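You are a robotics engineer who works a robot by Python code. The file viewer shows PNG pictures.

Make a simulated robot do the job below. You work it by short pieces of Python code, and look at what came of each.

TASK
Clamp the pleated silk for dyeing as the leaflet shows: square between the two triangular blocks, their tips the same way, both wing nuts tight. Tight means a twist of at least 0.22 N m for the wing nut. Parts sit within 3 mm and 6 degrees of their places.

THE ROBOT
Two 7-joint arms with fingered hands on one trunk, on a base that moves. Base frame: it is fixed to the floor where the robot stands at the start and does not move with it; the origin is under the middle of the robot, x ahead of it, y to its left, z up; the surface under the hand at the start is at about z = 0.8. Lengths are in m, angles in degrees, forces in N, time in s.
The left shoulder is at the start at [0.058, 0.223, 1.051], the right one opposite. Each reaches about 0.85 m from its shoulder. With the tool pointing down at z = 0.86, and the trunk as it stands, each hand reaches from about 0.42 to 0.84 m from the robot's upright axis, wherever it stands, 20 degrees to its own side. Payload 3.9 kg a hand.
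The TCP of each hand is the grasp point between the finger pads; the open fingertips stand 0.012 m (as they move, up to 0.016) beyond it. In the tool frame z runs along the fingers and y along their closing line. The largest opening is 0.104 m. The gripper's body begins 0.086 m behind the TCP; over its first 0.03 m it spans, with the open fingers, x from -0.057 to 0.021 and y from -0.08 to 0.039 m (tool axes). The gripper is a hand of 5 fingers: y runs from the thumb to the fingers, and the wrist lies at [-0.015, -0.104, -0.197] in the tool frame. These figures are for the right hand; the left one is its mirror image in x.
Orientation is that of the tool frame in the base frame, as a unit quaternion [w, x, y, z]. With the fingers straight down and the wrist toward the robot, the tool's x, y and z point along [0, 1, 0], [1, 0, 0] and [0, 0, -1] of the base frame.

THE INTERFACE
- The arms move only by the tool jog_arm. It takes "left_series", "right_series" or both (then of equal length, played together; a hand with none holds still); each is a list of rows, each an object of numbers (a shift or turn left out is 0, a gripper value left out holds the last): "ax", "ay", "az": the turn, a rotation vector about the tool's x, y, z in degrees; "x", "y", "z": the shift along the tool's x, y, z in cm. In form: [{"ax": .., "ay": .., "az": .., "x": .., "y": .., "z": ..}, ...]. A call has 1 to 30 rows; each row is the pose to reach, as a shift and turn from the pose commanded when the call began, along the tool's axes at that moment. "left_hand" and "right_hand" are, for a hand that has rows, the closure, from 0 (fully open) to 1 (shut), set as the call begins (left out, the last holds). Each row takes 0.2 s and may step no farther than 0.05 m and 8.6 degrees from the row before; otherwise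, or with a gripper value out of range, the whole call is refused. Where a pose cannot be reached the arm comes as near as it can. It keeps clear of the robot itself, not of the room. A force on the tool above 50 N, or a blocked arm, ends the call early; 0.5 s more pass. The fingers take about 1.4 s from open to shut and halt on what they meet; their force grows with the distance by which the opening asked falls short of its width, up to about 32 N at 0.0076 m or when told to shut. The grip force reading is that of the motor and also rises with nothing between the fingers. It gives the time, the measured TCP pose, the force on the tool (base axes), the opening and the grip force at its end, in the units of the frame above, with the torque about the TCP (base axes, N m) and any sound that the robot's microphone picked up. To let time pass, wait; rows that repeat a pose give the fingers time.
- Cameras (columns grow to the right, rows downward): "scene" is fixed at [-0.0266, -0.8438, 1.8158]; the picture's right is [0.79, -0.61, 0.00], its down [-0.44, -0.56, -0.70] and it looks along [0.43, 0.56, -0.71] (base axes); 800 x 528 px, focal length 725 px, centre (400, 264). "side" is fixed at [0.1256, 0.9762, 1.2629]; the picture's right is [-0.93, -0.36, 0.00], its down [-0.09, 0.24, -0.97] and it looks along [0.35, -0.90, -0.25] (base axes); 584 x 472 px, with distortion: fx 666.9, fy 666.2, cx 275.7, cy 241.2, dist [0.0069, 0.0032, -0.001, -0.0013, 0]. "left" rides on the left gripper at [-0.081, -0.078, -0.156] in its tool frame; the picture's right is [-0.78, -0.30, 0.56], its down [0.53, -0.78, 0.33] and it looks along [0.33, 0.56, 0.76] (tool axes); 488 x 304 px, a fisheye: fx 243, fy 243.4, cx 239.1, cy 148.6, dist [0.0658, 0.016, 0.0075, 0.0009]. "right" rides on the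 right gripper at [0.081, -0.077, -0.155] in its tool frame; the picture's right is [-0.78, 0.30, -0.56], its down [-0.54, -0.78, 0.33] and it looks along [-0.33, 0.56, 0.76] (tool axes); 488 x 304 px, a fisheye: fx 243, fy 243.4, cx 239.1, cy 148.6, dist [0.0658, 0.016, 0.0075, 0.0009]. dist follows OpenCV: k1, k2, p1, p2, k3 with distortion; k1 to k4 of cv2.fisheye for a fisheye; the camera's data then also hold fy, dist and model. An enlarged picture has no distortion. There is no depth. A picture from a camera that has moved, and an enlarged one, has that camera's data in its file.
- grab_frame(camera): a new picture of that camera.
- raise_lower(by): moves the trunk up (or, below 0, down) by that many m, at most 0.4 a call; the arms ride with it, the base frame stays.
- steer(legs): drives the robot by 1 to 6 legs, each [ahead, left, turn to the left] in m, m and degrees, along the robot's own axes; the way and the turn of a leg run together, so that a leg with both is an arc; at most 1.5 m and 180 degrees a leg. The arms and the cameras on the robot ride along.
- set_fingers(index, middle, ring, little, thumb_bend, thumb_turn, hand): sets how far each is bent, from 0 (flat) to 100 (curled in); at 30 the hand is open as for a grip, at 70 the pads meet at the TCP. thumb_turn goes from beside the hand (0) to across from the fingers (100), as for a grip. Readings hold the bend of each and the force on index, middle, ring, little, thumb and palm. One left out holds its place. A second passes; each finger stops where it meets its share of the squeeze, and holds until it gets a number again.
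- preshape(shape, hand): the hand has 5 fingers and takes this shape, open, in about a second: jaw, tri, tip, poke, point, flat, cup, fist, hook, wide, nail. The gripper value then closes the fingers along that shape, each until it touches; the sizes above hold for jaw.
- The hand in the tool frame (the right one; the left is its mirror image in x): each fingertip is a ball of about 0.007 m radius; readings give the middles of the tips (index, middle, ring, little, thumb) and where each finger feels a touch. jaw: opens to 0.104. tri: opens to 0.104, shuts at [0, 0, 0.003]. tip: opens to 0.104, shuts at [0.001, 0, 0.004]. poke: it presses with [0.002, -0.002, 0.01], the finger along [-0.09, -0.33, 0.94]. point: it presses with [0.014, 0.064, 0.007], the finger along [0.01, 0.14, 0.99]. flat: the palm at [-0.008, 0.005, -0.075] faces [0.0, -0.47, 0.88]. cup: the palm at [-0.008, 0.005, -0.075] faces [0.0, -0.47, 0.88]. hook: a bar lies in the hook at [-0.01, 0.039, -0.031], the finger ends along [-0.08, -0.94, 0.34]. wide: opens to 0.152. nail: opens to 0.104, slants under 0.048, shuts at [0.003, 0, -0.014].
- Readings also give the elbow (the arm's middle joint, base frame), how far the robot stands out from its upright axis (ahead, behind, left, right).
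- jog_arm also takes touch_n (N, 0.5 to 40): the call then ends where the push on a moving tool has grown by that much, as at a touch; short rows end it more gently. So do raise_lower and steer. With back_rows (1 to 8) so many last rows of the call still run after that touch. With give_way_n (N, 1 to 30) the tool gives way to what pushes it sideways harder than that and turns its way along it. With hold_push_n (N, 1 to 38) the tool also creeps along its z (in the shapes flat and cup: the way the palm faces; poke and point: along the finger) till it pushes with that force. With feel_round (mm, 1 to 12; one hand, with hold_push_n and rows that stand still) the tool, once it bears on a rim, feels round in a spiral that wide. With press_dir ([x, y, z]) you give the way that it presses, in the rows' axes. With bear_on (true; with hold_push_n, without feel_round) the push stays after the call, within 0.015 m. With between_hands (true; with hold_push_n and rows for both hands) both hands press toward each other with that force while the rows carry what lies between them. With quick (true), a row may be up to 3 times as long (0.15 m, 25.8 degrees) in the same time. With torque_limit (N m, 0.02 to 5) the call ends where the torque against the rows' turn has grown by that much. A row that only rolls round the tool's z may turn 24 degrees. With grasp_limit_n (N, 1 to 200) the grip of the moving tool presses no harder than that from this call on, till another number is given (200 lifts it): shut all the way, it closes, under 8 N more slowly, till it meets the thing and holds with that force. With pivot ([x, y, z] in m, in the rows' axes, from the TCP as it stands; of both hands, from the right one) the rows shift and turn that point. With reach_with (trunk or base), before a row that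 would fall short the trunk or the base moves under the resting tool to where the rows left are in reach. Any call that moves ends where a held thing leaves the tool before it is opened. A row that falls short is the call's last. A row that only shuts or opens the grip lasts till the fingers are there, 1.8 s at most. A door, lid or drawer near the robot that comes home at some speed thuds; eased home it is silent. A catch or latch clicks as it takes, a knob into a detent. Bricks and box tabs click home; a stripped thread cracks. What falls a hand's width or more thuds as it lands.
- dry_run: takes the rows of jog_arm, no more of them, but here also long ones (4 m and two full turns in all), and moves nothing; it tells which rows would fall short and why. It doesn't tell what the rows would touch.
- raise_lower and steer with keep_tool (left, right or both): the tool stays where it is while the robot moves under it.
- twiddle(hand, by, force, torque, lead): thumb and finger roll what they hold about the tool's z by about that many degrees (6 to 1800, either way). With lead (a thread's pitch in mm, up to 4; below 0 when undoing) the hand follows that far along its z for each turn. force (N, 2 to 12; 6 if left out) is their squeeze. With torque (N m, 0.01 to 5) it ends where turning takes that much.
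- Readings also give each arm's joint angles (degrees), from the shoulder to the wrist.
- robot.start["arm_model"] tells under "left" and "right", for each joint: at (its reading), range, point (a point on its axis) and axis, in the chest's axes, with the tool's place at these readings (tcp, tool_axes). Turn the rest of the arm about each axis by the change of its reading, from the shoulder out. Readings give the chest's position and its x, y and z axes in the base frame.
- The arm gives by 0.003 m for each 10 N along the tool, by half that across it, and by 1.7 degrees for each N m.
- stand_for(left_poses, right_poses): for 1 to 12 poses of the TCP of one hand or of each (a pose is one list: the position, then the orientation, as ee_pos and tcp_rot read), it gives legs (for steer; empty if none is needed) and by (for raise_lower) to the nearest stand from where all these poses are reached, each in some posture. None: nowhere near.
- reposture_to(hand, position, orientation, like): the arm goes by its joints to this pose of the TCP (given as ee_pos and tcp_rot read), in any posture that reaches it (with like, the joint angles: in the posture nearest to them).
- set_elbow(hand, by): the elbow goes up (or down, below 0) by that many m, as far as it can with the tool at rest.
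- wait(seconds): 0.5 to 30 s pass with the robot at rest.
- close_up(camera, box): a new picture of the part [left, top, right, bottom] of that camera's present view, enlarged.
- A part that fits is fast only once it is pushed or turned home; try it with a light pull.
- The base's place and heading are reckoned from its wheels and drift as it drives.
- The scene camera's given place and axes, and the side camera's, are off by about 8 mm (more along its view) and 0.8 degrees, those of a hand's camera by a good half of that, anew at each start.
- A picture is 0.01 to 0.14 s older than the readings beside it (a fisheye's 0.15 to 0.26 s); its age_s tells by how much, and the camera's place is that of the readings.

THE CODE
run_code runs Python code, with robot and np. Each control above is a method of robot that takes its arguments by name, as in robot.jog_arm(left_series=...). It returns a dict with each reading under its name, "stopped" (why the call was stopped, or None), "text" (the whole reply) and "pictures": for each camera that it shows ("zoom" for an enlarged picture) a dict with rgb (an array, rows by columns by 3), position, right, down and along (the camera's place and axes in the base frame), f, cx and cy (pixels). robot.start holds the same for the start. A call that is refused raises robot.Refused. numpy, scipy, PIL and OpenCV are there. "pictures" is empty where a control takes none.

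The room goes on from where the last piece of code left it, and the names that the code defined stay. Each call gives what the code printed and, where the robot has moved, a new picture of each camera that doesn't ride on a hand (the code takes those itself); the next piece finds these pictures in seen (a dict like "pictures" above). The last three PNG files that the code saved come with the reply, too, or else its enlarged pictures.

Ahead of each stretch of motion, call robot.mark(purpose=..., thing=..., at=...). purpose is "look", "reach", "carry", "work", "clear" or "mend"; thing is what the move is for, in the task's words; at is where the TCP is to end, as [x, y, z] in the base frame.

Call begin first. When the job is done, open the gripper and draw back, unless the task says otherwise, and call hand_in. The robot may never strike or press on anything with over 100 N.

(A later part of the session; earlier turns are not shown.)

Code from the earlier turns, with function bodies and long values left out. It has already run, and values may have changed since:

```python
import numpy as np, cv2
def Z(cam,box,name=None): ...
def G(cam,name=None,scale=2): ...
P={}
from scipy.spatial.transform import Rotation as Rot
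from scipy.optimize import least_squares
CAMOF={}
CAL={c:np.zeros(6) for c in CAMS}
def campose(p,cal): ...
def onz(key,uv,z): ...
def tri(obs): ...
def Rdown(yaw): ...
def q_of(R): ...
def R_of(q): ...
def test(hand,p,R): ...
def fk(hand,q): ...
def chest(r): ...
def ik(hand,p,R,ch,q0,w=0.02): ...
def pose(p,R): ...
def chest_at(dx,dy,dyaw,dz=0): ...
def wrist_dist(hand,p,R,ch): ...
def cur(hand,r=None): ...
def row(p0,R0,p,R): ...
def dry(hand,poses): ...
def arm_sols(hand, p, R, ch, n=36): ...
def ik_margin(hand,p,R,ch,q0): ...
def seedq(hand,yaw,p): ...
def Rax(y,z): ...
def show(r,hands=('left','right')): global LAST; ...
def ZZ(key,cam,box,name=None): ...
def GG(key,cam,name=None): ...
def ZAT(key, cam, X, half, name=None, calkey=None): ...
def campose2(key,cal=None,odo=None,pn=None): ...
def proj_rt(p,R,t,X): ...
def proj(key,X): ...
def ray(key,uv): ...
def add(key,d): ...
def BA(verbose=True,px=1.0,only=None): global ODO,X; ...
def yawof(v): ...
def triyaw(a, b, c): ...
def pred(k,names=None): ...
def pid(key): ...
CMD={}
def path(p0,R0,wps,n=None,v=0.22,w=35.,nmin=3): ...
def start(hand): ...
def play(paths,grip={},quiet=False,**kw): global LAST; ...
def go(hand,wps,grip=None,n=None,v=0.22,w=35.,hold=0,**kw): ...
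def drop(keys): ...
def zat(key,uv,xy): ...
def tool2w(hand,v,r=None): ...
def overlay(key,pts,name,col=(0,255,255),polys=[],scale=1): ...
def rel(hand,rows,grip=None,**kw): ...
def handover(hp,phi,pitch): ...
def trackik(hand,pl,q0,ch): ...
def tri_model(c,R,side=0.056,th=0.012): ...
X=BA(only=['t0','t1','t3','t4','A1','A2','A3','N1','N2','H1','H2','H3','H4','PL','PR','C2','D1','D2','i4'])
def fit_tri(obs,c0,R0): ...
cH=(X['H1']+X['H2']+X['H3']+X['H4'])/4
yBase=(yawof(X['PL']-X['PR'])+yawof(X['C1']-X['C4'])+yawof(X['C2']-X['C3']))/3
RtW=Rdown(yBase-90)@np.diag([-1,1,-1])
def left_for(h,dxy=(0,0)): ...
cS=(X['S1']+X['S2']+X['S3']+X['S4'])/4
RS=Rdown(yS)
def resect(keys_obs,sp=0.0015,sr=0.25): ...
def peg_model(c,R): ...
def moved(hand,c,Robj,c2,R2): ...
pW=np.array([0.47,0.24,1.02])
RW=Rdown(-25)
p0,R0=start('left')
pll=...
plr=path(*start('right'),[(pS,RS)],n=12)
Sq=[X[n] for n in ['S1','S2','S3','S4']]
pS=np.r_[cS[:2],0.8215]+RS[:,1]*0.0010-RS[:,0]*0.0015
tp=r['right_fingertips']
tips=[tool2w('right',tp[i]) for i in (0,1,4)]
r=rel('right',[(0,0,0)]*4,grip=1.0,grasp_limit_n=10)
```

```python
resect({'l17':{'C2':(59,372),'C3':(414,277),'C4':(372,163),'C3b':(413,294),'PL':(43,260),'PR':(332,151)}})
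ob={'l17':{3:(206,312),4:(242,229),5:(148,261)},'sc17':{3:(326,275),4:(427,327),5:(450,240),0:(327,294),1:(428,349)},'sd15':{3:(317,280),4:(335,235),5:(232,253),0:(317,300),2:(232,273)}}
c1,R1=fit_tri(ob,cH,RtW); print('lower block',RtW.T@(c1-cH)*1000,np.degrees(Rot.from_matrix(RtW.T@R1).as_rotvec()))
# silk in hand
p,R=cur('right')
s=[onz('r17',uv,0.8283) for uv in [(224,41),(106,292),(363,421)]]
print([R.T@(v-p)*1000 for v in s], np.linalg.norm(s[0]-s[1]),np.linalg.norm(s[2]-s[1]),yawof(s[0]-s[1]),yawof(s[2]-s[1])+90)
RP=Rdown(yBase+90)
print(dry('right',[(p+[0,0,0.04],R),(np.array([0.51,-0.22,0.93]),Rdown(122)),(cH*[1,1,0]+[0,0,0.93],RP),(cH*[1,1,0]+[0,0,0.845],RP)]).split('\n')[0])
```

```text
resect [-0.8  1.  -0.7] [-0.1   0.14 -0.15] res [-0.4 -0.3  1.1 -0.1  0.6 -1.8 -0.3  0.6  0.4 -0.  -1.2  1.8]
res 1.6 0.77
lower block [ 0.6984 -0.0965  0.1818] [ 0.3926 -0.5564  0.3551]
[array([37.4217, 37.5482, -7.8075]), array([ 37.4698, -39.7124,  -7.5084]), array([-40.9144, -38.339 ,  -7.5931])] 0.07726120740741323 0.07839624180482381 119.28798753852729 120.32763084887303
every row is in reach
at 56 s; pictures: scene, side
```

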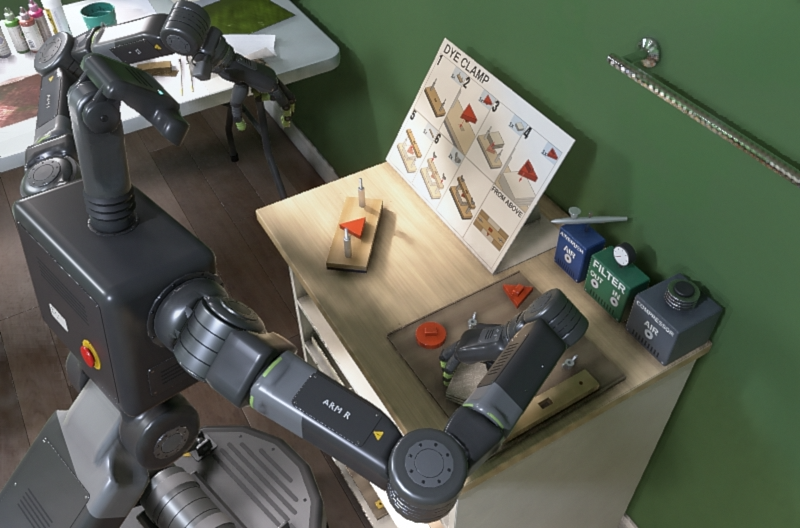

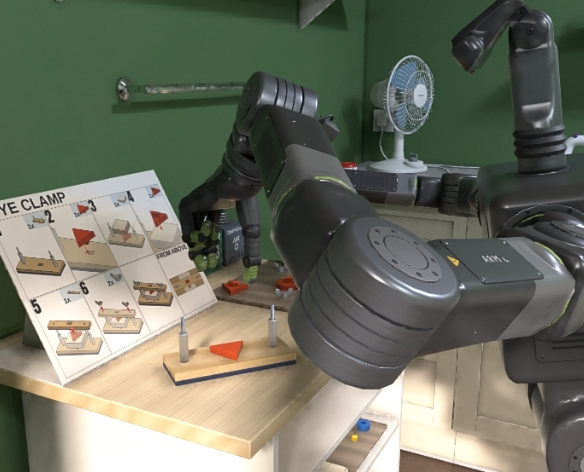

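```python
RP=Rdown(yBase+90-0.5); pP=np.r_[cH[:2],0.856]-RP@np.array([-0.0017,-0.0004,0])
robot.mark(purpose='carry',thing='pleated silk',at=[float(pP[0]),float(pP[1]),0.846])
p0,R0=start('right')
r=go('right',[(p0+[0.001,0.003,0.04],R0),(np.array([0.515,-0.22,0.92]),Rdown(124)),(np.array([0.553,0.02,0.935]),Rdown(132)),(pP+[0,0,0.055],RP),(pP,RP)],n=26,hold=2)
ZZ('r18','right',[130,90,310,280],'a.png'); pred('r18')
ZAT('sd18','side',cH+[0,0,0.025],60,'b.png')
ZZ('l18','left',[285,45,405,145],'c.png')
```

```text
right rows 28 err mm [-0.2 -1.1 -1.3] deg [ 0.1 -0.2 -0.1]
t 62.8 stopped None
right [0.5498 0.064  0.8547] z [ 0.004  0.001 -1.   ] yaw 133.3 F [0.6, 0.7, -0.8] T [0.02, 0.0, 0.01] gap 0.0825 gf 10.3 [0.3, 6.5, 0.1, 0.0, 6.7, 0.0]
    q [83.4, 16.2, -62.1, 74.6, 103.4, -94.7, -67.6] tips [[0.0071, 0.0447, 0.0053], [-0.0094, 0.0421, 0.0041], [-0.0247, -0.0037, -0.0647], [-0.0373, -0.005, -0.0701], [-0.0009, -0.0478, 0.0037]]
["right joints allow a turn about the tool's z of: [200.0, -100.0]"]
r18 {'C1': [405.0, 452.0], 'C2': [434.0, 282.0], 'C3': [75.0, 53.0], 'C3b': [65.0, 75.0], 'H1': [267.0, 290.0], 'H2': [277.0, 261.0], 'H3': [233.0, 235.0], 'H4': [221.0, 264.0], 'PR': [156.0, 87.0]}
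at 63 s; pictures: scene, side, a.png, b.png, c.png
```

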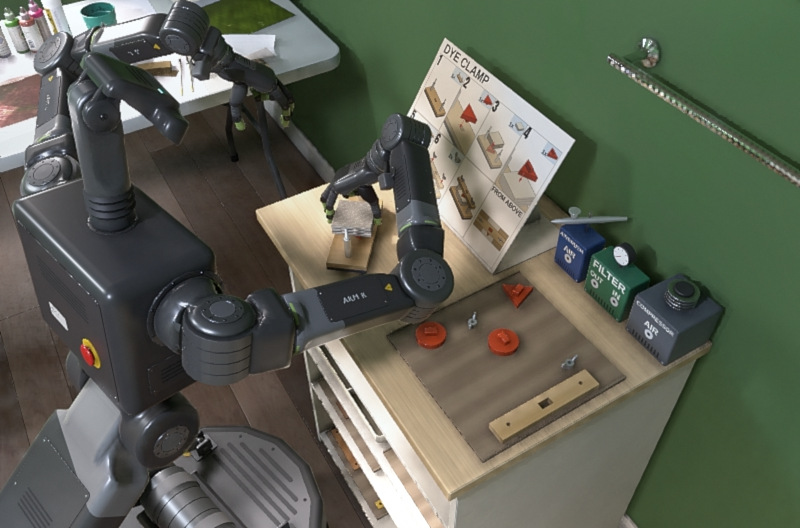

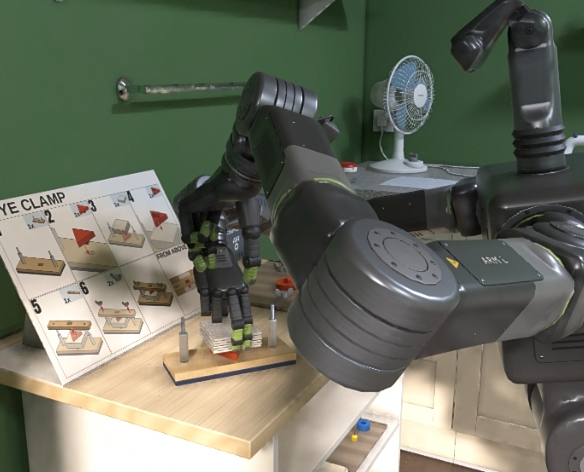

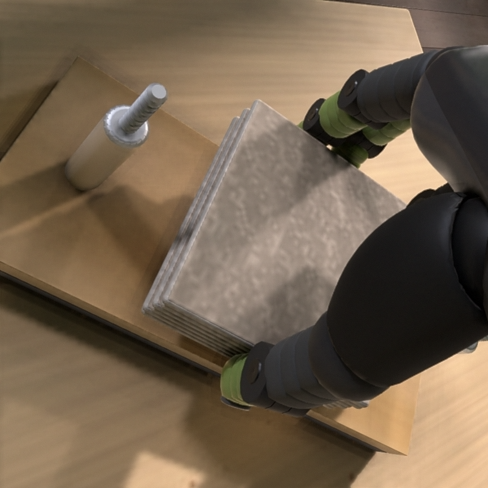

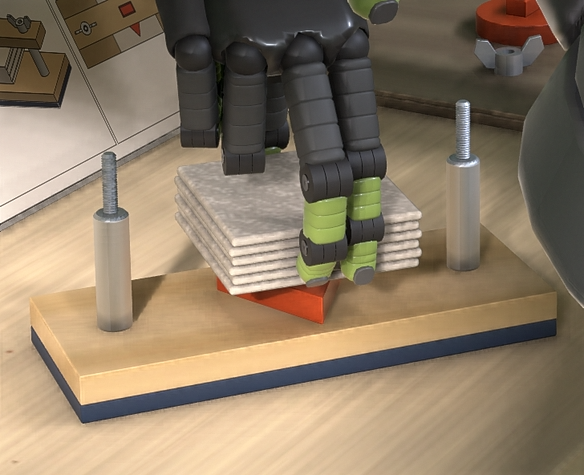

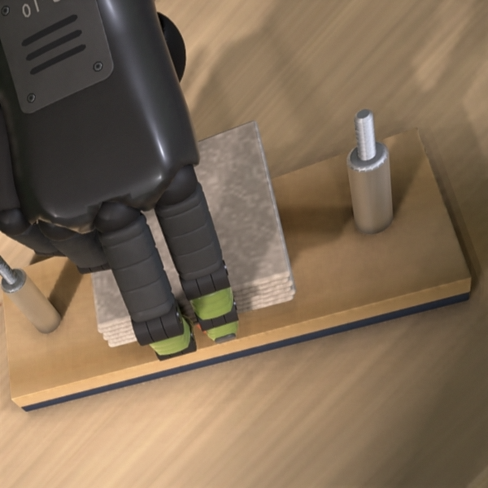

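```python
ZAT('sc18','scene',cH+[0,0,0.03],40,'a.png')
resect({'r18':{'C3':(78,56),'PR':(158,92),'C1':(407,455)}})
RB=Rdown(yBase+90)   # x toward PR, y toward the robot, z down
def silk_model(c,R,a=0.0392,b=0.0392): return c+np.array([[a,b,0],[a,-b,0],[-a,-b,0],[-a,b,0]])@R.T
def fit(model,obs,c0,R0,prior=None):
    def f(v):
        V=model(c0+v[:3],R0@Rot.from_rotvec(v[3:]).as_matrix())
        out=[proj(k,V[i])[0]-uv for k,d in obs.items() for i,uv in d.items()]
        if prior is not None: out.append(v/np.array(prior))
        return np.concatenate(out)
    s=least_squares(f,np.zeros(6),x_scale=[.001]*3+[.02]*3); print('res',s.fun.round(1))
    return c0+s.x[:3],R0@Rot.from_rotvec(s.x[3:]).as_matrix()
def relB(c,R): print('rel base: x,y (mm)',(RB.T@(c-cH)*1000)[:2].round(2),'height',round((c[2]-cH[2])*1000,2),'rot',np.degrees(Rot.from_matrix(RB.T@R).as_rotvec()).round(2))
ob={'r18':{0:(258,99),1:(166,301)},'sd18':{0:(422,210),3:(232,238),2:(176,167)},'l18':{0:(291,275),1:(256,121),3:(97,322)}}
cs,Rs=fit(silk_model,ob,cH+[0,0,0.044],RB); relB(cs,Rs)
overlay('sc18',[X['PR']],'a.png',polys=[silk_model(cs,Rs)])
```

```text
resect [-1.3 -0.2  0. ] [-0.15  0.02  0.06] res [-0.7  0.4  0.5 -0.4 -0.2 -0.1]
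res [ 1.3  1.  -0.2 -0.5 -3.1  0.3 -2.4 -1.5 -2.1 -0.9  3.1 -2.5  2.8  0.8  2.7  4.1]
rel base: x,y (mm) [ 1.45 -1.65] height 45.77 rot [ 0.67 -0.9   0.94]
at 63 s; pictures: a.png
```

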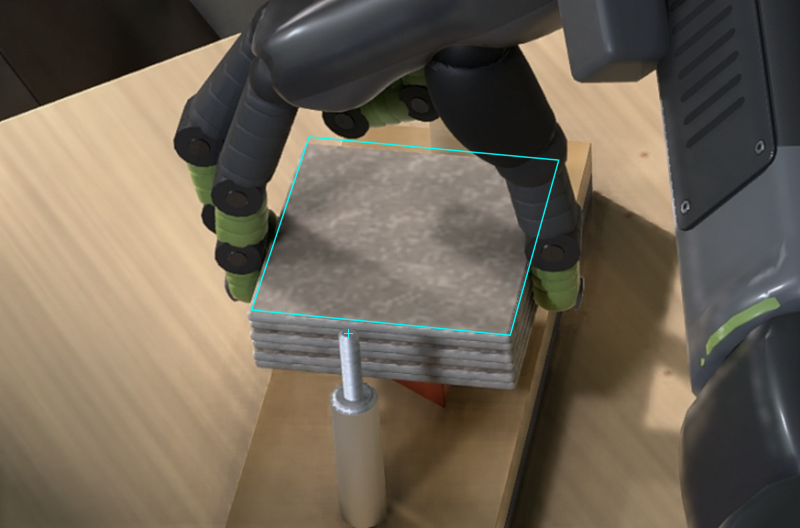

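```python
resect({'l18':{'C3':(471,276),'C4':(418,130),'PR':(363,114),'C2':(13,397),'C3b':(470,298)}})
ob['sc18']={0:(250,311),1:(513,334),3:(310,139)}
cs,Rs=fit(silk_model,ob,cH+[0,0,0.044],RB); relB(cs,Rs)
```

```text
resect [-2.3  1.5  0.2] [-0.1   0.06 -0.01] res [ 0.9 -0.2 -0.2 -2.6  0.7  1.3 -0.4  1.3 -1.2  0.9]
res [ 0.1  1.1 -0.7 -1.  -2.5  1.7 -1.7  0.3 -1.7 -0.3 -0.2 -5.7 -0.3 -1.7  1.   1.   0.7  0.4 -3.7  1.4 -2.  -0.4]
rel base: x,y (mm) [ 1.62 -1.51] height 45.35 rot [ 0.99 -0.83  0.89]
at 63 s; pictures: none, as the robot has not moved
```

```python
tgt_c=cH+RB@np.array([0.0006,0,0])
pl=[moved('right',cs,Rs,tgt_c+[0,0,h/1000],RB) for h in (43.5,41,39,37.5,36.3,35.3,35.0,35.0)]
r=play({'right':pl},touch_n=3)
ZZ('r19','right',[130,90,310,280],'a.png'); ZAT('sd19','side',cH+[0,0,0.025],60); ZAT('sc19','scene',cH+[0,0,0.03],40)
M=silk_model(tgt_c+[0,0,0.0355],RB)
overlay('sd19',[X['PR'],X['PL']],'b.png',polys=[M],scale=2); overlay('sc19',[X['PR']],'c.png',polys=[M])
```

```text
right rows 8 err mm [-1.8 -0.8 -0.6] deg [-0.2  0.1  0.3]
t 64.7 stopped stopped in row 7 (right hand): the force on the tool changed by as much as was asked; the commanded pose now lies on the row's line, as far along as the tool got
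right [0.5477 0.0661 0.8451] z [-0.023 -0.001 -1.   ] yaw 134.6 F [-1.7, -0.7, 1.5] T [0.03, 0.02, -0.02] gap 0.0825 gf 9.6 [0.3, 6.3, 0.0, 0.0, 6.6, 0.1]
    q [82.7, 15.3, -62.2, 72.4, 103.8, -95.5, -69.5] tips [[0.0071, 0.0447, 0.0053], [-0.0094, 0.0421, 0.0041], [-0.0247, -0.0037, -0.0647], [-0.0373, -0.005, -0.0701], [0.0009, -0.0481, 0.0042]]
["right joints allow a turn about the tool's z of: [210.0, -100.0]", "stopped in row 7 (right hand): the force on the tool changed by as much as was asked; the commanded pose now lies on the row's line, as far along as the tool got"]
at 65 s; pictures: scene, side, a.png, b.png, c.png
```

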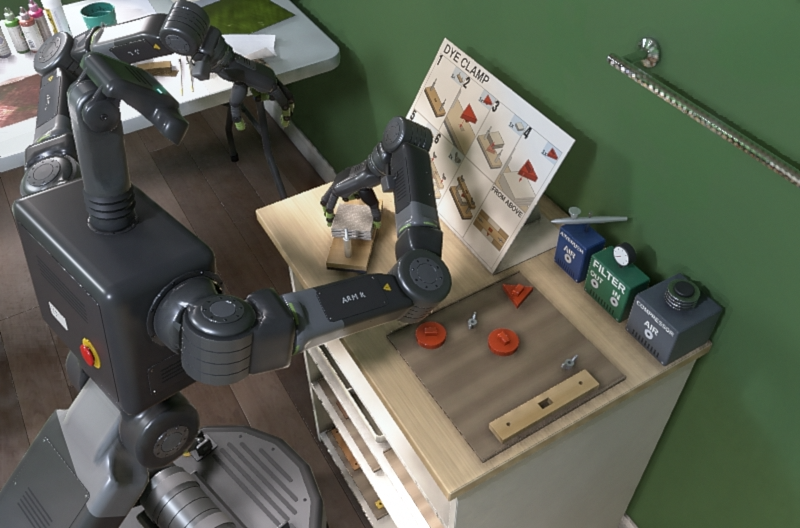

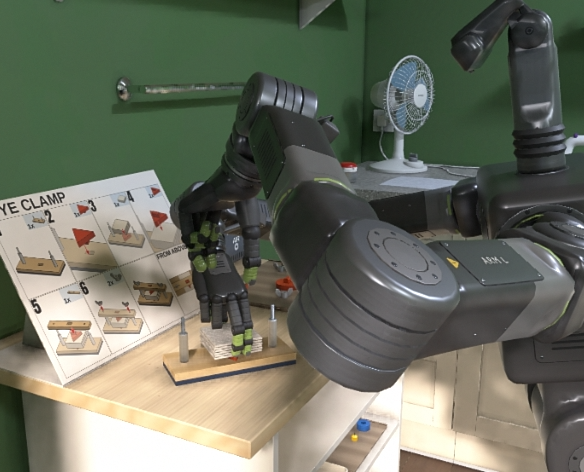

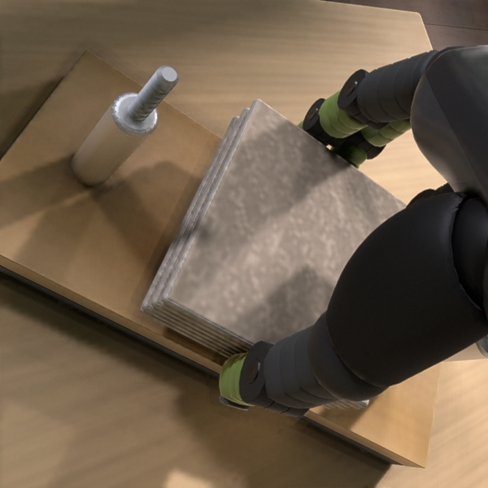

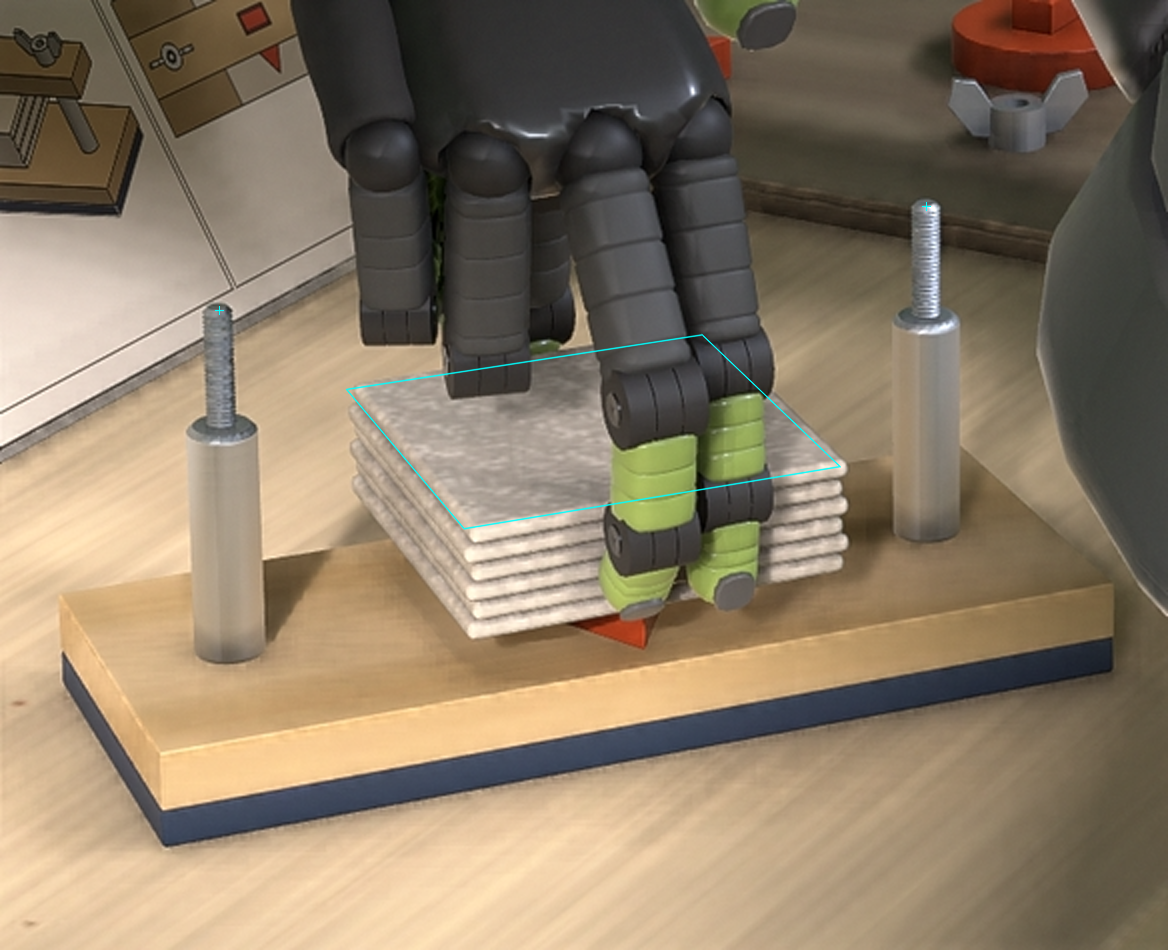

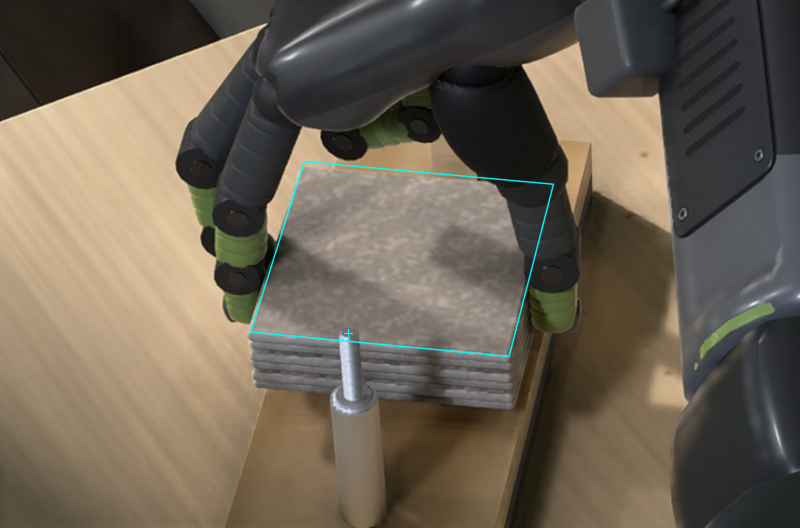

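```python
cA=(X['A1']+X['A2']+X['A3'])/3; yA=triyaw(X['A1'],X['A2'],X['A3']); RA=Rdown(yA-90); print(cA,yA)
robot.mark(purpose='clear',thing='pleated silk',at=[float(cH[0]),float(cH[1]),0.92])
CMD['right']=None
p0,R0=start('right')
pl=[(p0,R0)]*3+path(p0,R0,[(p0+[0,0,0.06],R0)],n=6)
r=play({'right':pl},{'right':0.03})
robot.mark(purpose='reach',thing='upper triangular block',at=[float(cA[0]),float(cA[1]),0.83])
p0,R0=start('right')
r=go('right',[(np.array([0.555,0.02,0.935]),Rdown(118)),(np.array([0.60,-0.17,0.93]),Rdown(58)),(np.r_[cA[:2],0.89]+[-0.008,0,0],RA)],n=22)
r=robot.preshape(shape='tip',hand='right'); show(r,['right'])
ZAT('r20','right',cA+[0,0,0.005],45,'a.png'); pred('r20')
ZAT('sc20','scene',cH+[0,0,0.03],40); ZAT('sd20','side',cH+[0,0,0.025],60)
overlay('sd20',[X['PR'],X['PL']],'b.png',polys=[M]); overlay('sc20',[X['PR'],X['PL']],'c.png',polys=[M])
```

```text
[ 0.6925 -0.2613  0.8168] 104.50245234522508
right rows 9 err mm [ 1.3 -2.   1.7] deg [-0.1 -0.1  0. ]
t 68.1 stopped None
right [0.549  0.0641 0.9068] z [-0.021 -0.002 -1.   ] yaw 134.6 F [-0.4, -0.5, -1.1] T [-0.03, 0.0, 0.01] gap 0.0963 gf 0.2 [0.0, 0.1, 0.1, 0.0, 0.0, 0.0]
    q [87.9, 14.2, -59.1, 71.8, 106.6, -100.1, -65.5] tips [[0.0094, 0.0571, 0.0037], [-0.0085, 0.0567, 0.0046], [-0.0248, -0.0073, -0.0549], [-0.0363, -0.0086, -0.0617], [0.0003, -0.0587, 0.0016]]
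["right joints allow a turn about the tool's z of: [250.0, -90.0]"]
right rows 22 err mm [-0.4 -2.1 -0.5] deg [ 0.2 -0.3  0. ]
t 73.6 stopped None
right [ 0.6841 -0.2634  0.8895] z [ 0.005  0.004 -1.   ] yaw 14.5 F [-1.0, -0.5, 0.9] T [-0.02, 0.01, 0.01] gap 0.0963 gf 0.0 [0.0, 0.1, 0.0, 0.0, 0.0, 0.1]
    q [77.2, 61.5, -53.2, 96.4, 66.5, -73.1, 23.1] tips [[0.0094, 0.0571, 0.0037], [-0.0085, 0.0567, 0.0046], [-0.0248, -0.0073, -0.0549], [-0.0363, -0.0086, -0.0617], [0.0003, -0.0587, 0.0016]]
["right joints allow a turn about the tool's z of: [160.0, -110.0]"]
t 74.5 stopped None
right [ 0.6857 -0.2628  0.8907] z [ 0.005  0.004 -1.   ] yaw 14.5 F [0.2, -1.3, 0.5] T [-0.01, 0.02, -0.03] gap 0.1016 gf 0.0 [0.0, 0.0, 0.0, 0.1, 0.1, 0.0]
    q [77.3, 61.4, -53.2, 96.3, 66.5, -73.2, 23.1] tips [[0.0001, 0.0558, 0.0038], [-0.0095, -0.0025, -0.0449], [-0.0248, -0.0073, -0.0549], [-0.0363, -0.0086, -0.0617], [-0.0001, -0.059, 0.0027]]
r20 {'A1': [115.0, 164.0], 'A2': [350.0, 162.0], 'A3': [258.0, 398.0], 'B1': [311.0, 424.0], 'A1b': [96.0, 177.0], 'A3b': [235.0, 403.0]}
at 75 s; pictures: scene, side, a.png, b.png, c.png
```

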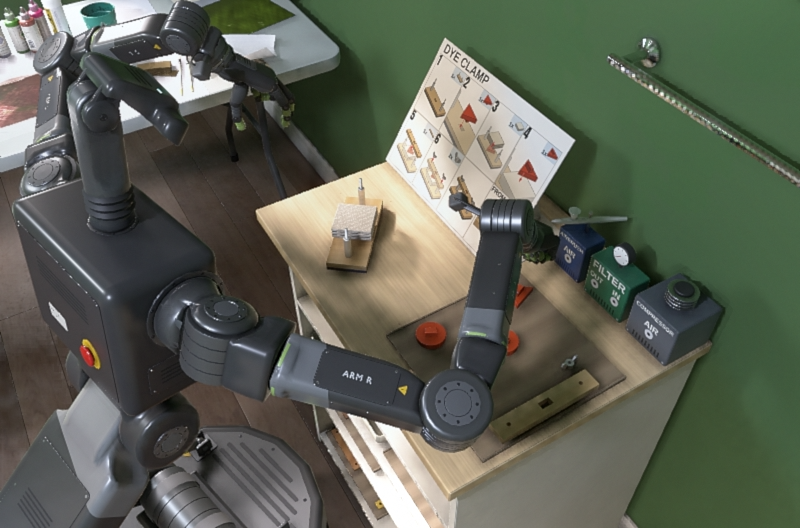

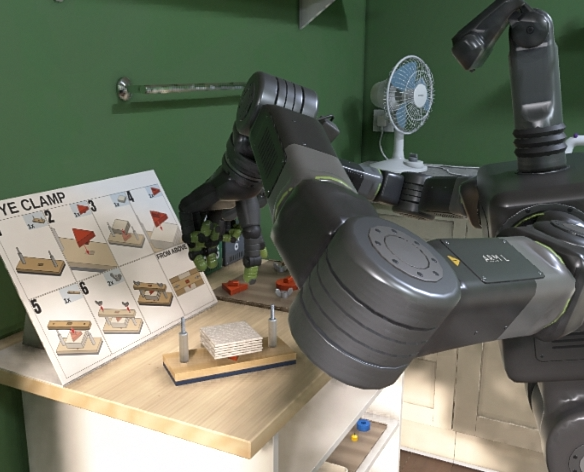

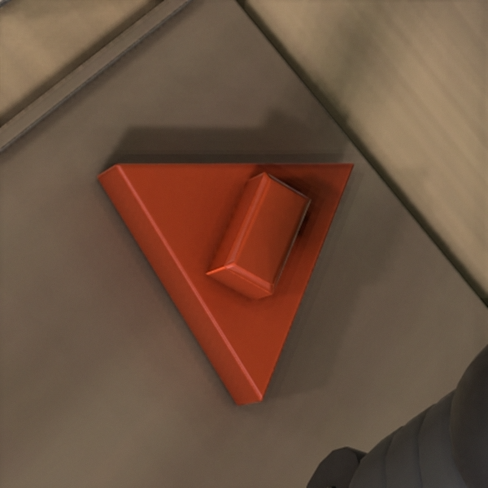

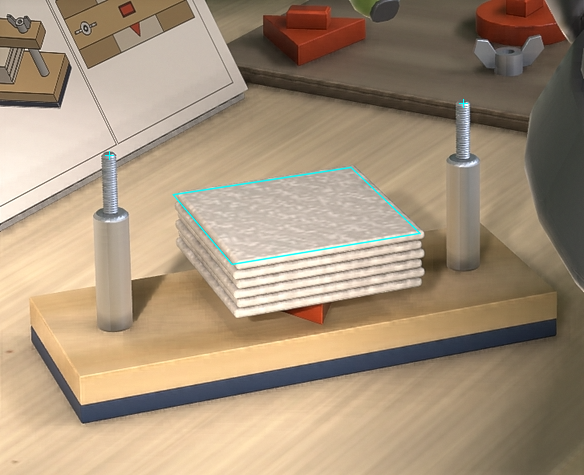

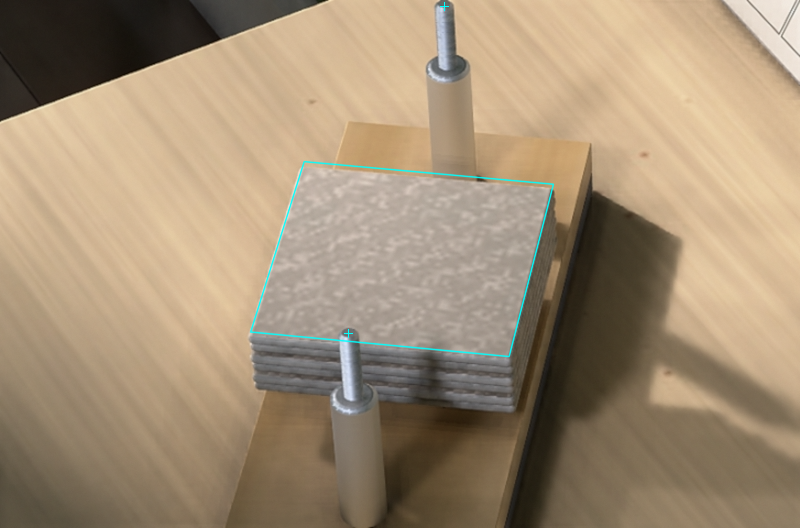

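```python
a_=[onz('r20',uv,cA[2]) for uv in [(119,163),(354,164),(262,401)]]; cA2=np.mean(a_,0); print(cA2,triyaw(*a_))
pA=np.r_[cA2[:2],0.843]-RA@np.array([0.0013,-0.001,0])
CMD['right']=None
r=go('right',[(pA,RA)],grip=0.69,n=7,hold=3)
ZAT('r21','right',cA+[0,0,0.012],45); ZAT('sd21','side',cA+[0,0,0.02],28,'b.png')
overlay('r21',[X['A1'],X['A2'],X['A3']],'a.png')
```

```text
[ 0.6929 -0.2622  0.8168] 104.17998824504855
right rows 10 err mm [-2.6  0.1  1.5] deg [-0.3  0.   0. ]
t 77.1 stopped None
right [ 0.6916 -0.2631  0.8445] z [-0.001 -0.004 -1.   ] yaw 14.5 F [0.1, 0.0, 0.0] T [0.02, -0.02, 0.01] gap 0.0307 gf 0.0 [0.0, 0.1, 0.0, 0.0, 0.0, 0.0]
    q [74.4, 61.2, -56.9, 94.6, 64.6, -67.1, 23.3] tips [[0.0003, 0.0226, 0.0045], [-0.0088, -0.0042, -0.047], [-0.0248, -0.0066, -0.0561], [-0.0363, -0.0086, -0.0617], [-0.0004, -0.0231, 0.0026]]
["right joints allow a turn about the tool's z of: [160.0, -110.0]"]
at 77 s; pictures: scene, side, b.png, a.png
```

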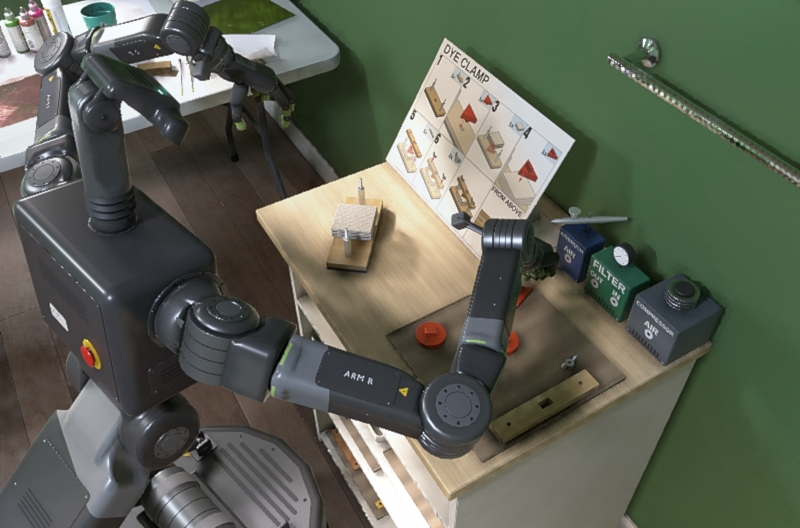

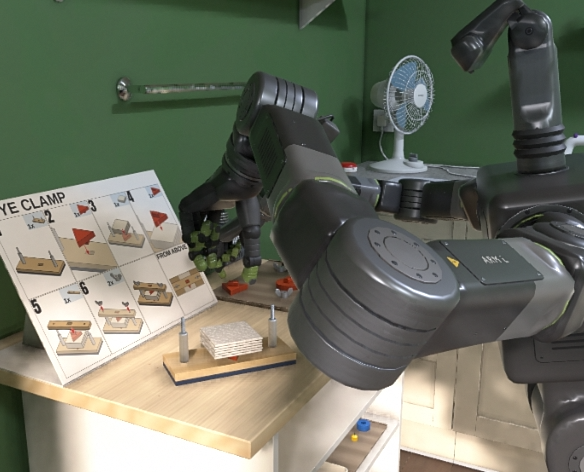

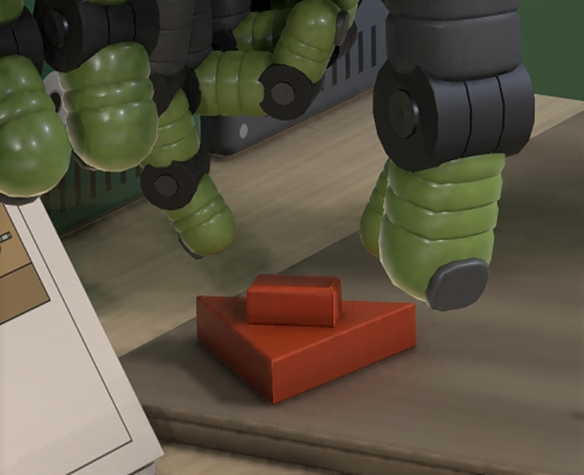

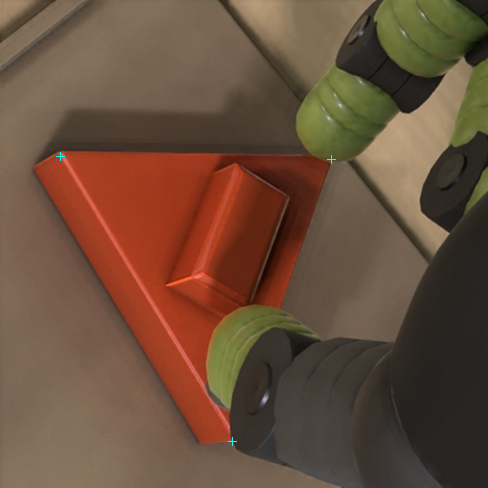

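```python
a_=[onz('r21',uv,cA[2]) for uv in [(62,151),(331,155)]]; print([(v-X[n])*1000 for v,n in zip(a_,['A1','A2'])])
ti=tri({'r21':(333,126),'sd21':(209,232)}); tt=tri({'r21':(254,354),'sd21':(389,230)})
print('index',RA.T@(ti-cA)*1000,proj('r21',ti),'thumb',RA.T@(tt-cA)*1000,proj('r21',tt))
```

```text
[array([ 0.988 ,  0.2962, -0.1513]), array([0.4641, 0.4489, 0.2915])]
index [ -3.6032  21.9965 -20.991 ] [[334.1684 124.2096]] thumb [ -2.2428 -22.8798 -23.9353] [[251.2871 359.8184]]
at 77 s; pictures: none, as the robot has not moved
```

```python
def toolpose_of(key):
    """tool pose belonging to a hand picture (nominal mount)"""
    p=P[key]; s=1 if CAMOF[key]=='right' else -1
    Rc,tc=campose(p,np.zeros(6))
    Rm=MOUNT[CAMOF[key]][0]; R=Rc@Rm.T; return tc-R@MOUNT[CAMOF[key]][1],R
MOUNT={}
for h in ['left','right']:
    GG('_t',h); Rc,tc=campose(P['_t'],np.zeros(6)); p,R=cur(h); MOUNT[h]=(R.T@Rc,R.T@(tc-p)); print(MOUNT[h][1])
def on_tool_z(key,uv,z):
    p,R=toolpose_of(key); Rc,tc=campose(P[key],CAL[CAMOF[key]]); q=P[key]
    d=R.T@Rc@np.array([(uv[0]-q['cx'])/q['f'],(uv[1]-q['cy'])/q['f'],1]); t=R.T@(tc-p); return (t+d*(z-t[2])/d[2])*1000
print(on_tool_z('r5',(305,153),0.005),on_tool_z('r21',(333,126),0.005),on_tool_z('r4_A',(433,263),0.005))
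print(on_tool_z('r5',(240,345),0.0035),on_tool_z('r21',(254,354),0.0035))
for k,uvs,z in [('r21',[(62,151),(331,155)],0.8445-0.8168)]: print([on_tool_z(k,uv,z) for uv in uvs])
p,R=cur('right'); print('pred index side',proj('sd21',p+R@[0.001,0.020,0.005]),proj('sd21',p+R@[0.002,-0.025,0.0035]),proj('sd21',X['A1']),proj('sd21',X['A3']))
```

```text
[-0.0799 -0.0763 -0.1557]
[ 0.08   -0.0762 -0.1556]
[-1.3585 17.5851  5.    ] [-1.1536 21.856   5.    ] [-1.8903 22.1561  5.    ]
[ -1.0526 -17.974    3.5   ] [ -0.6623 -20.6792   3.5   ]
[array([33.8438,  2.4402, 27.7   ]), array([-14.2371,  30.0485,  27.7   ])]
pred index side [[220.8423 230.5021]] [[397.3288 231.2741]] [[273.2902 359.535 ]] [[415.3851 302.9329]]
at 77 s; pictures: none, as the robot has not moved
```

```python
r=rel('right',[(2.0,1.2,4),(2.5,1.5,9),(2.5,1.5,12.5),(2.5,1.5,13.8),(2.5,1.5,13.8)])
ZAT('r22','right',cA+[0,0,0.008],45,'a.png'); ZAT('sd22','side',cA+[0,0,0.012],28,'b.png')
```

```text
right rows 5 err mm [-1.1 -1.3 -0.6] deg [-0.3  0.   0. ]
t 78.3 stopped None
right [ 0.6939 -0.2617  0.8286] z [-0.001 -0.004 -1.   ] yaw 14.5 F [0.4, -0.2, -0.7] T [0.02, -0.04, 0.01] gap 0.032 gf 0.1 [0.0, 0.1, 0.0, 0.0, 0.0, 0.0]
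    q [72.9, 60.7, -57.3, 94.2, 63.3, -65.5, 23.8] tips [[0.0003, 0.0226, 0.0045], [-0.0088, -0.0042, -0.047], [-0.0248, -0.0066, -0.0561], [-0.0363, -0.0086, -0.0617], [0.0005, -0.0239, 0.0031]]
["right joints allow a turn about the tool's z of: [160.0, -110.0]"]
at 78 s; pictures: scene, side, a.png, b.png
```

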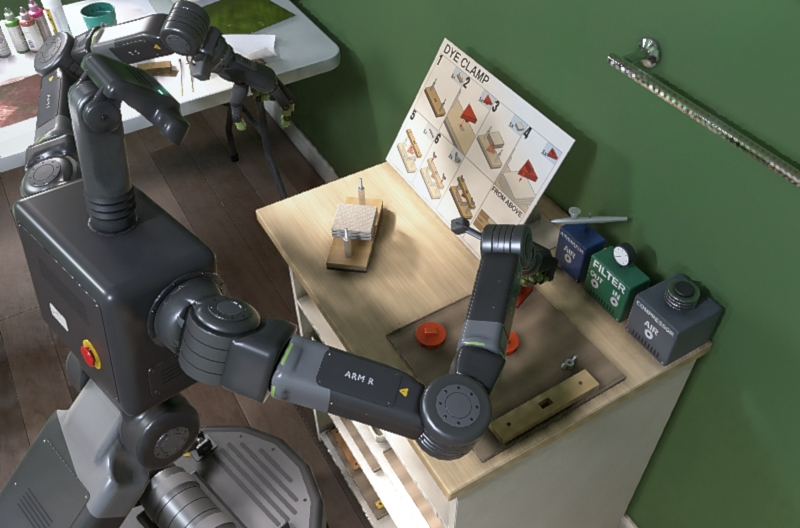

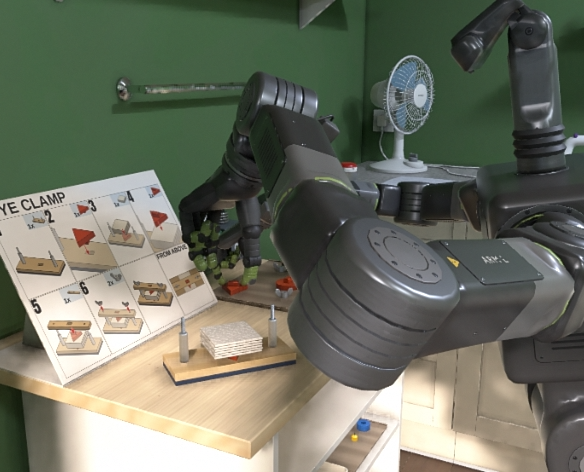

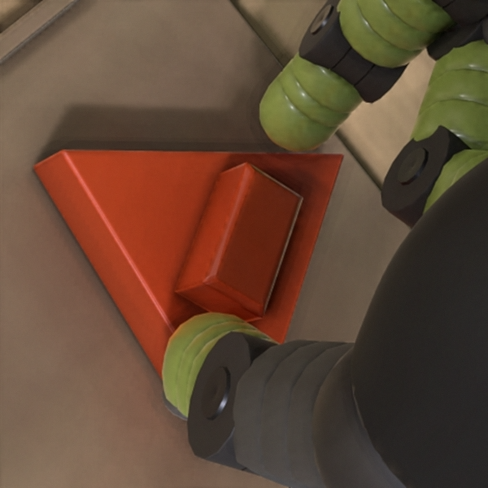

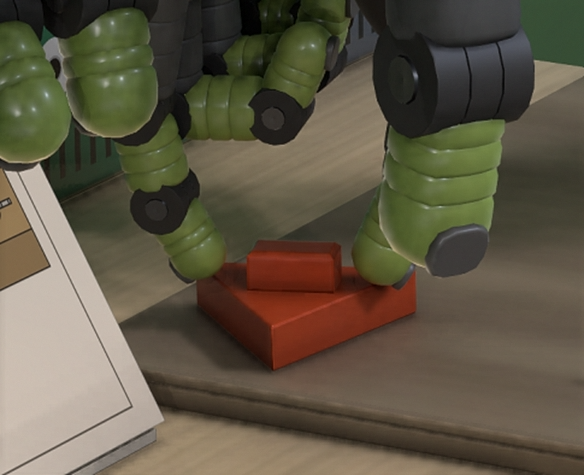

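```python
r=rel('right',[(0,0,-1.4)]*6,grip=1.0,grasp_limit_n=7.5)
ZAT('r23','right',cA+[0,0,0.008],45,'a.png'); ZAT('sd23','side',cA+[0,0,0.012],28,'b.png')
```

```text
right rows 6 err mm [-0.7 -0.1  0.2] deg [-0.3  0.   0. ]
t 79.9 stopped None
right [ 0.6943 -0.2605  0.8308] z [-0.001 -0.004 -1.   ] yaw 14.5 F [-0.2, 0.1, 0.4] T [0.02, -0.01, 0.0] gap 0.018 gf 7.6 [7.0, 0.0, 0.0, 0.1, 6.3, 0.0]
    q [73.0, 60.6, -57.3, 94.2, 63.4, -65.6, 23.8] tips [[0.0, 0.0152, 0.0038], [-0.0093, -0.0023, -0.0547], [-0.0238, -0.0067, -0.0622], [-0.0366, -0.0079, -0.067], [-0.0002, -0.017, 0.0032]]
["right joints allow a turn about the tool's z of: [160.0, -110.0]"]
at 80 s; pictures: scene, side, a.png, b.png
```

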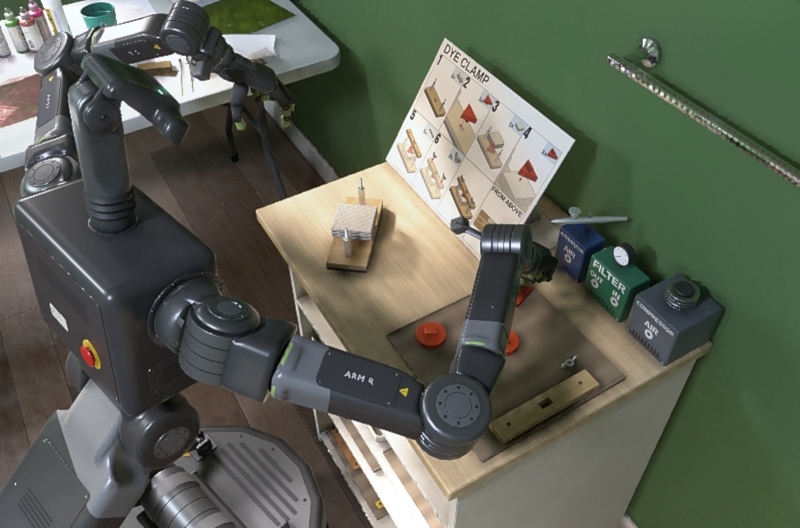

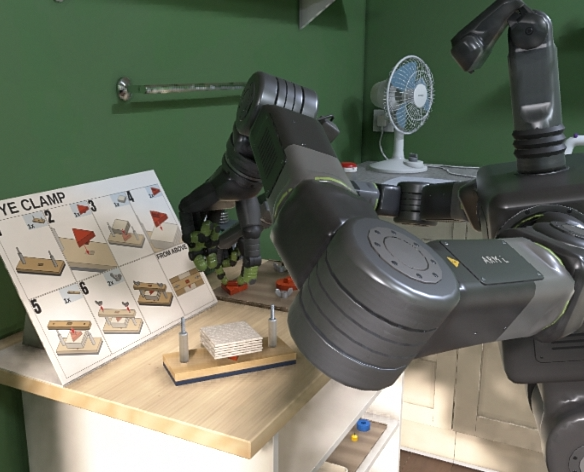

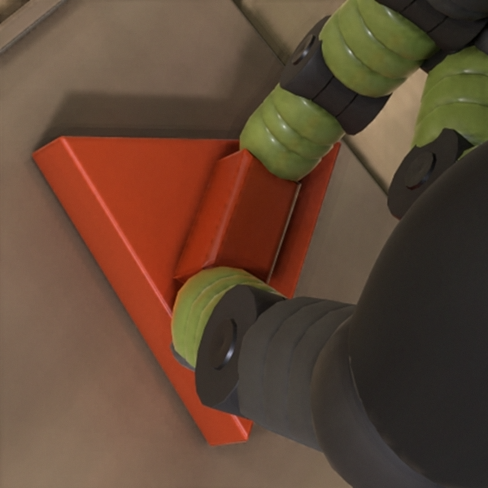

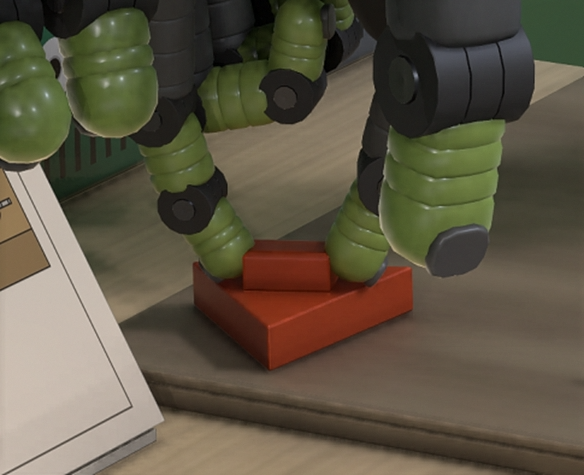

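```python
a_=[on_tool_z('r23',uv,0.8308-0.8168)/1000 for uv in [(63,136),(340,143),(248,441)]]; tA=np.mean(a_,0); dyaw=triyaw(*a_); print(tA,dyaw)
# tool z is down, so a turn about tool z is minus yaw
RP=Rdown(yBase+dyaw); pP=cH+[0,0,0.0355+0.012+0.009]-RP@tA; print(pP)
robot.mark(purpose='carry',thing='upper triangular block',at=[float(pP[0]),float(pP[1]),float(pP[2]-0.009)])
p0,R0=start('right')
r=go('right',[(p0+[-0.003,0,0.035],R0),(np.array([0.63,-0.17,0.92]),Rdown(22)),(np.array([0.565,0.03,0.93]),Rdown(40)),(pP+[0,0,0.02],RP),(pP,RP)],n=22,hold=2,grip=1.0,grasp_limit_n=9)
ZZ('r24','right',[130,90,330,290],'a.png'); pred('r24')
ZAT('sd24','side',cH+[0,0,0.045],50,'b.png'); pred('sd24')
ZZ('l24','left',[275,45,410,145],'c.png'); pred('l24')
```

```text
[-0.0014  0.0006  0.014 ] 0.029583643767292504
[0.5501 0.0666 0.8889]
right rows 24 err mm [-1.2  0.5 -1.6] deg [-0.5  0.1 -0.1]
t 85.6 stopped None
right [0.5489 0.0671 0.8873] z [-0.001 -0.008 -1.   ] yaw 43.8 F [-0.6, 0.1, -0.2] T [0.01, -0.02, 0.0] gap 0.0183 gf 9.1 [8.6, 0.0, 0.1, 0.0, 8.2, 0.1]
    q [84.9, 26.5, -66.2, 111.0, 58.4, -83.1, 41.2] tips [[0.0, 0.0152, 0.0038], [-0.0077, -0.002, -0.0581], [-0.0253, -0.0051, -0.0652], [-0.0366, -0.006, -0.0711], [-0.0002, -0.017, 0.0032]]
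["right joints allow a turn about the tool's z of: [160.0, -190.0]"]
r24 {'C1': [308.0, 142.0], 'C2': [204.0, 68.0], 'H1': [214.0, 243.0], 'H2': [193.0, 230.0], 'H3': [174.0, 273.0], 'H4': [197.0, 285.0], 'PL': [325.0, 90.0], 'PR': [207.0, 446.0]}
sd24 {'A1': [300.0, 64.0], 'A2': [258.0, 29.0], 'A3': [380.0, 32.0], 'B1': [383.0, 23.0], 'A1b': [301.0, 88.0], 'A3b': [380.0, 55.0], 'B3b': [472.0, 19.0], 'N1': [552.0, 71.0], 'C2': [38.0, 462.0], 'C4': [519.0, 277.0], 'C4b': [518.0, 325.0], 'H1': [256.0, 361.0], 'H2': [269.0, 376.0], 'H3': [333.0, 365.0], 'H4': [320.0, 350.0], 'PL': [73.0, 195.0], 'PR': [497.0, 133.0], 'b1b': [460.0, 16.0]}
l24 {'C1': [30.0, 275.0], 'C2': [39.0, 385.0], 'C3': [448.0, 276.0], 'C4': [400.0, 143.0], 'C3b': [445.0, 296.0], 'C4b': [399.0, 167.0], 'H1': [178.0, 273.0], 'H2': [182.0, 293.0], 'H3': [226.0, 279.0], 'H4': [222.0, 259.0], 'PL': [22.0, 256.0], 'PR': [351.0, 133.0]}
at 86 s; pictures: scene, side, a.png, b.png, c.png
```

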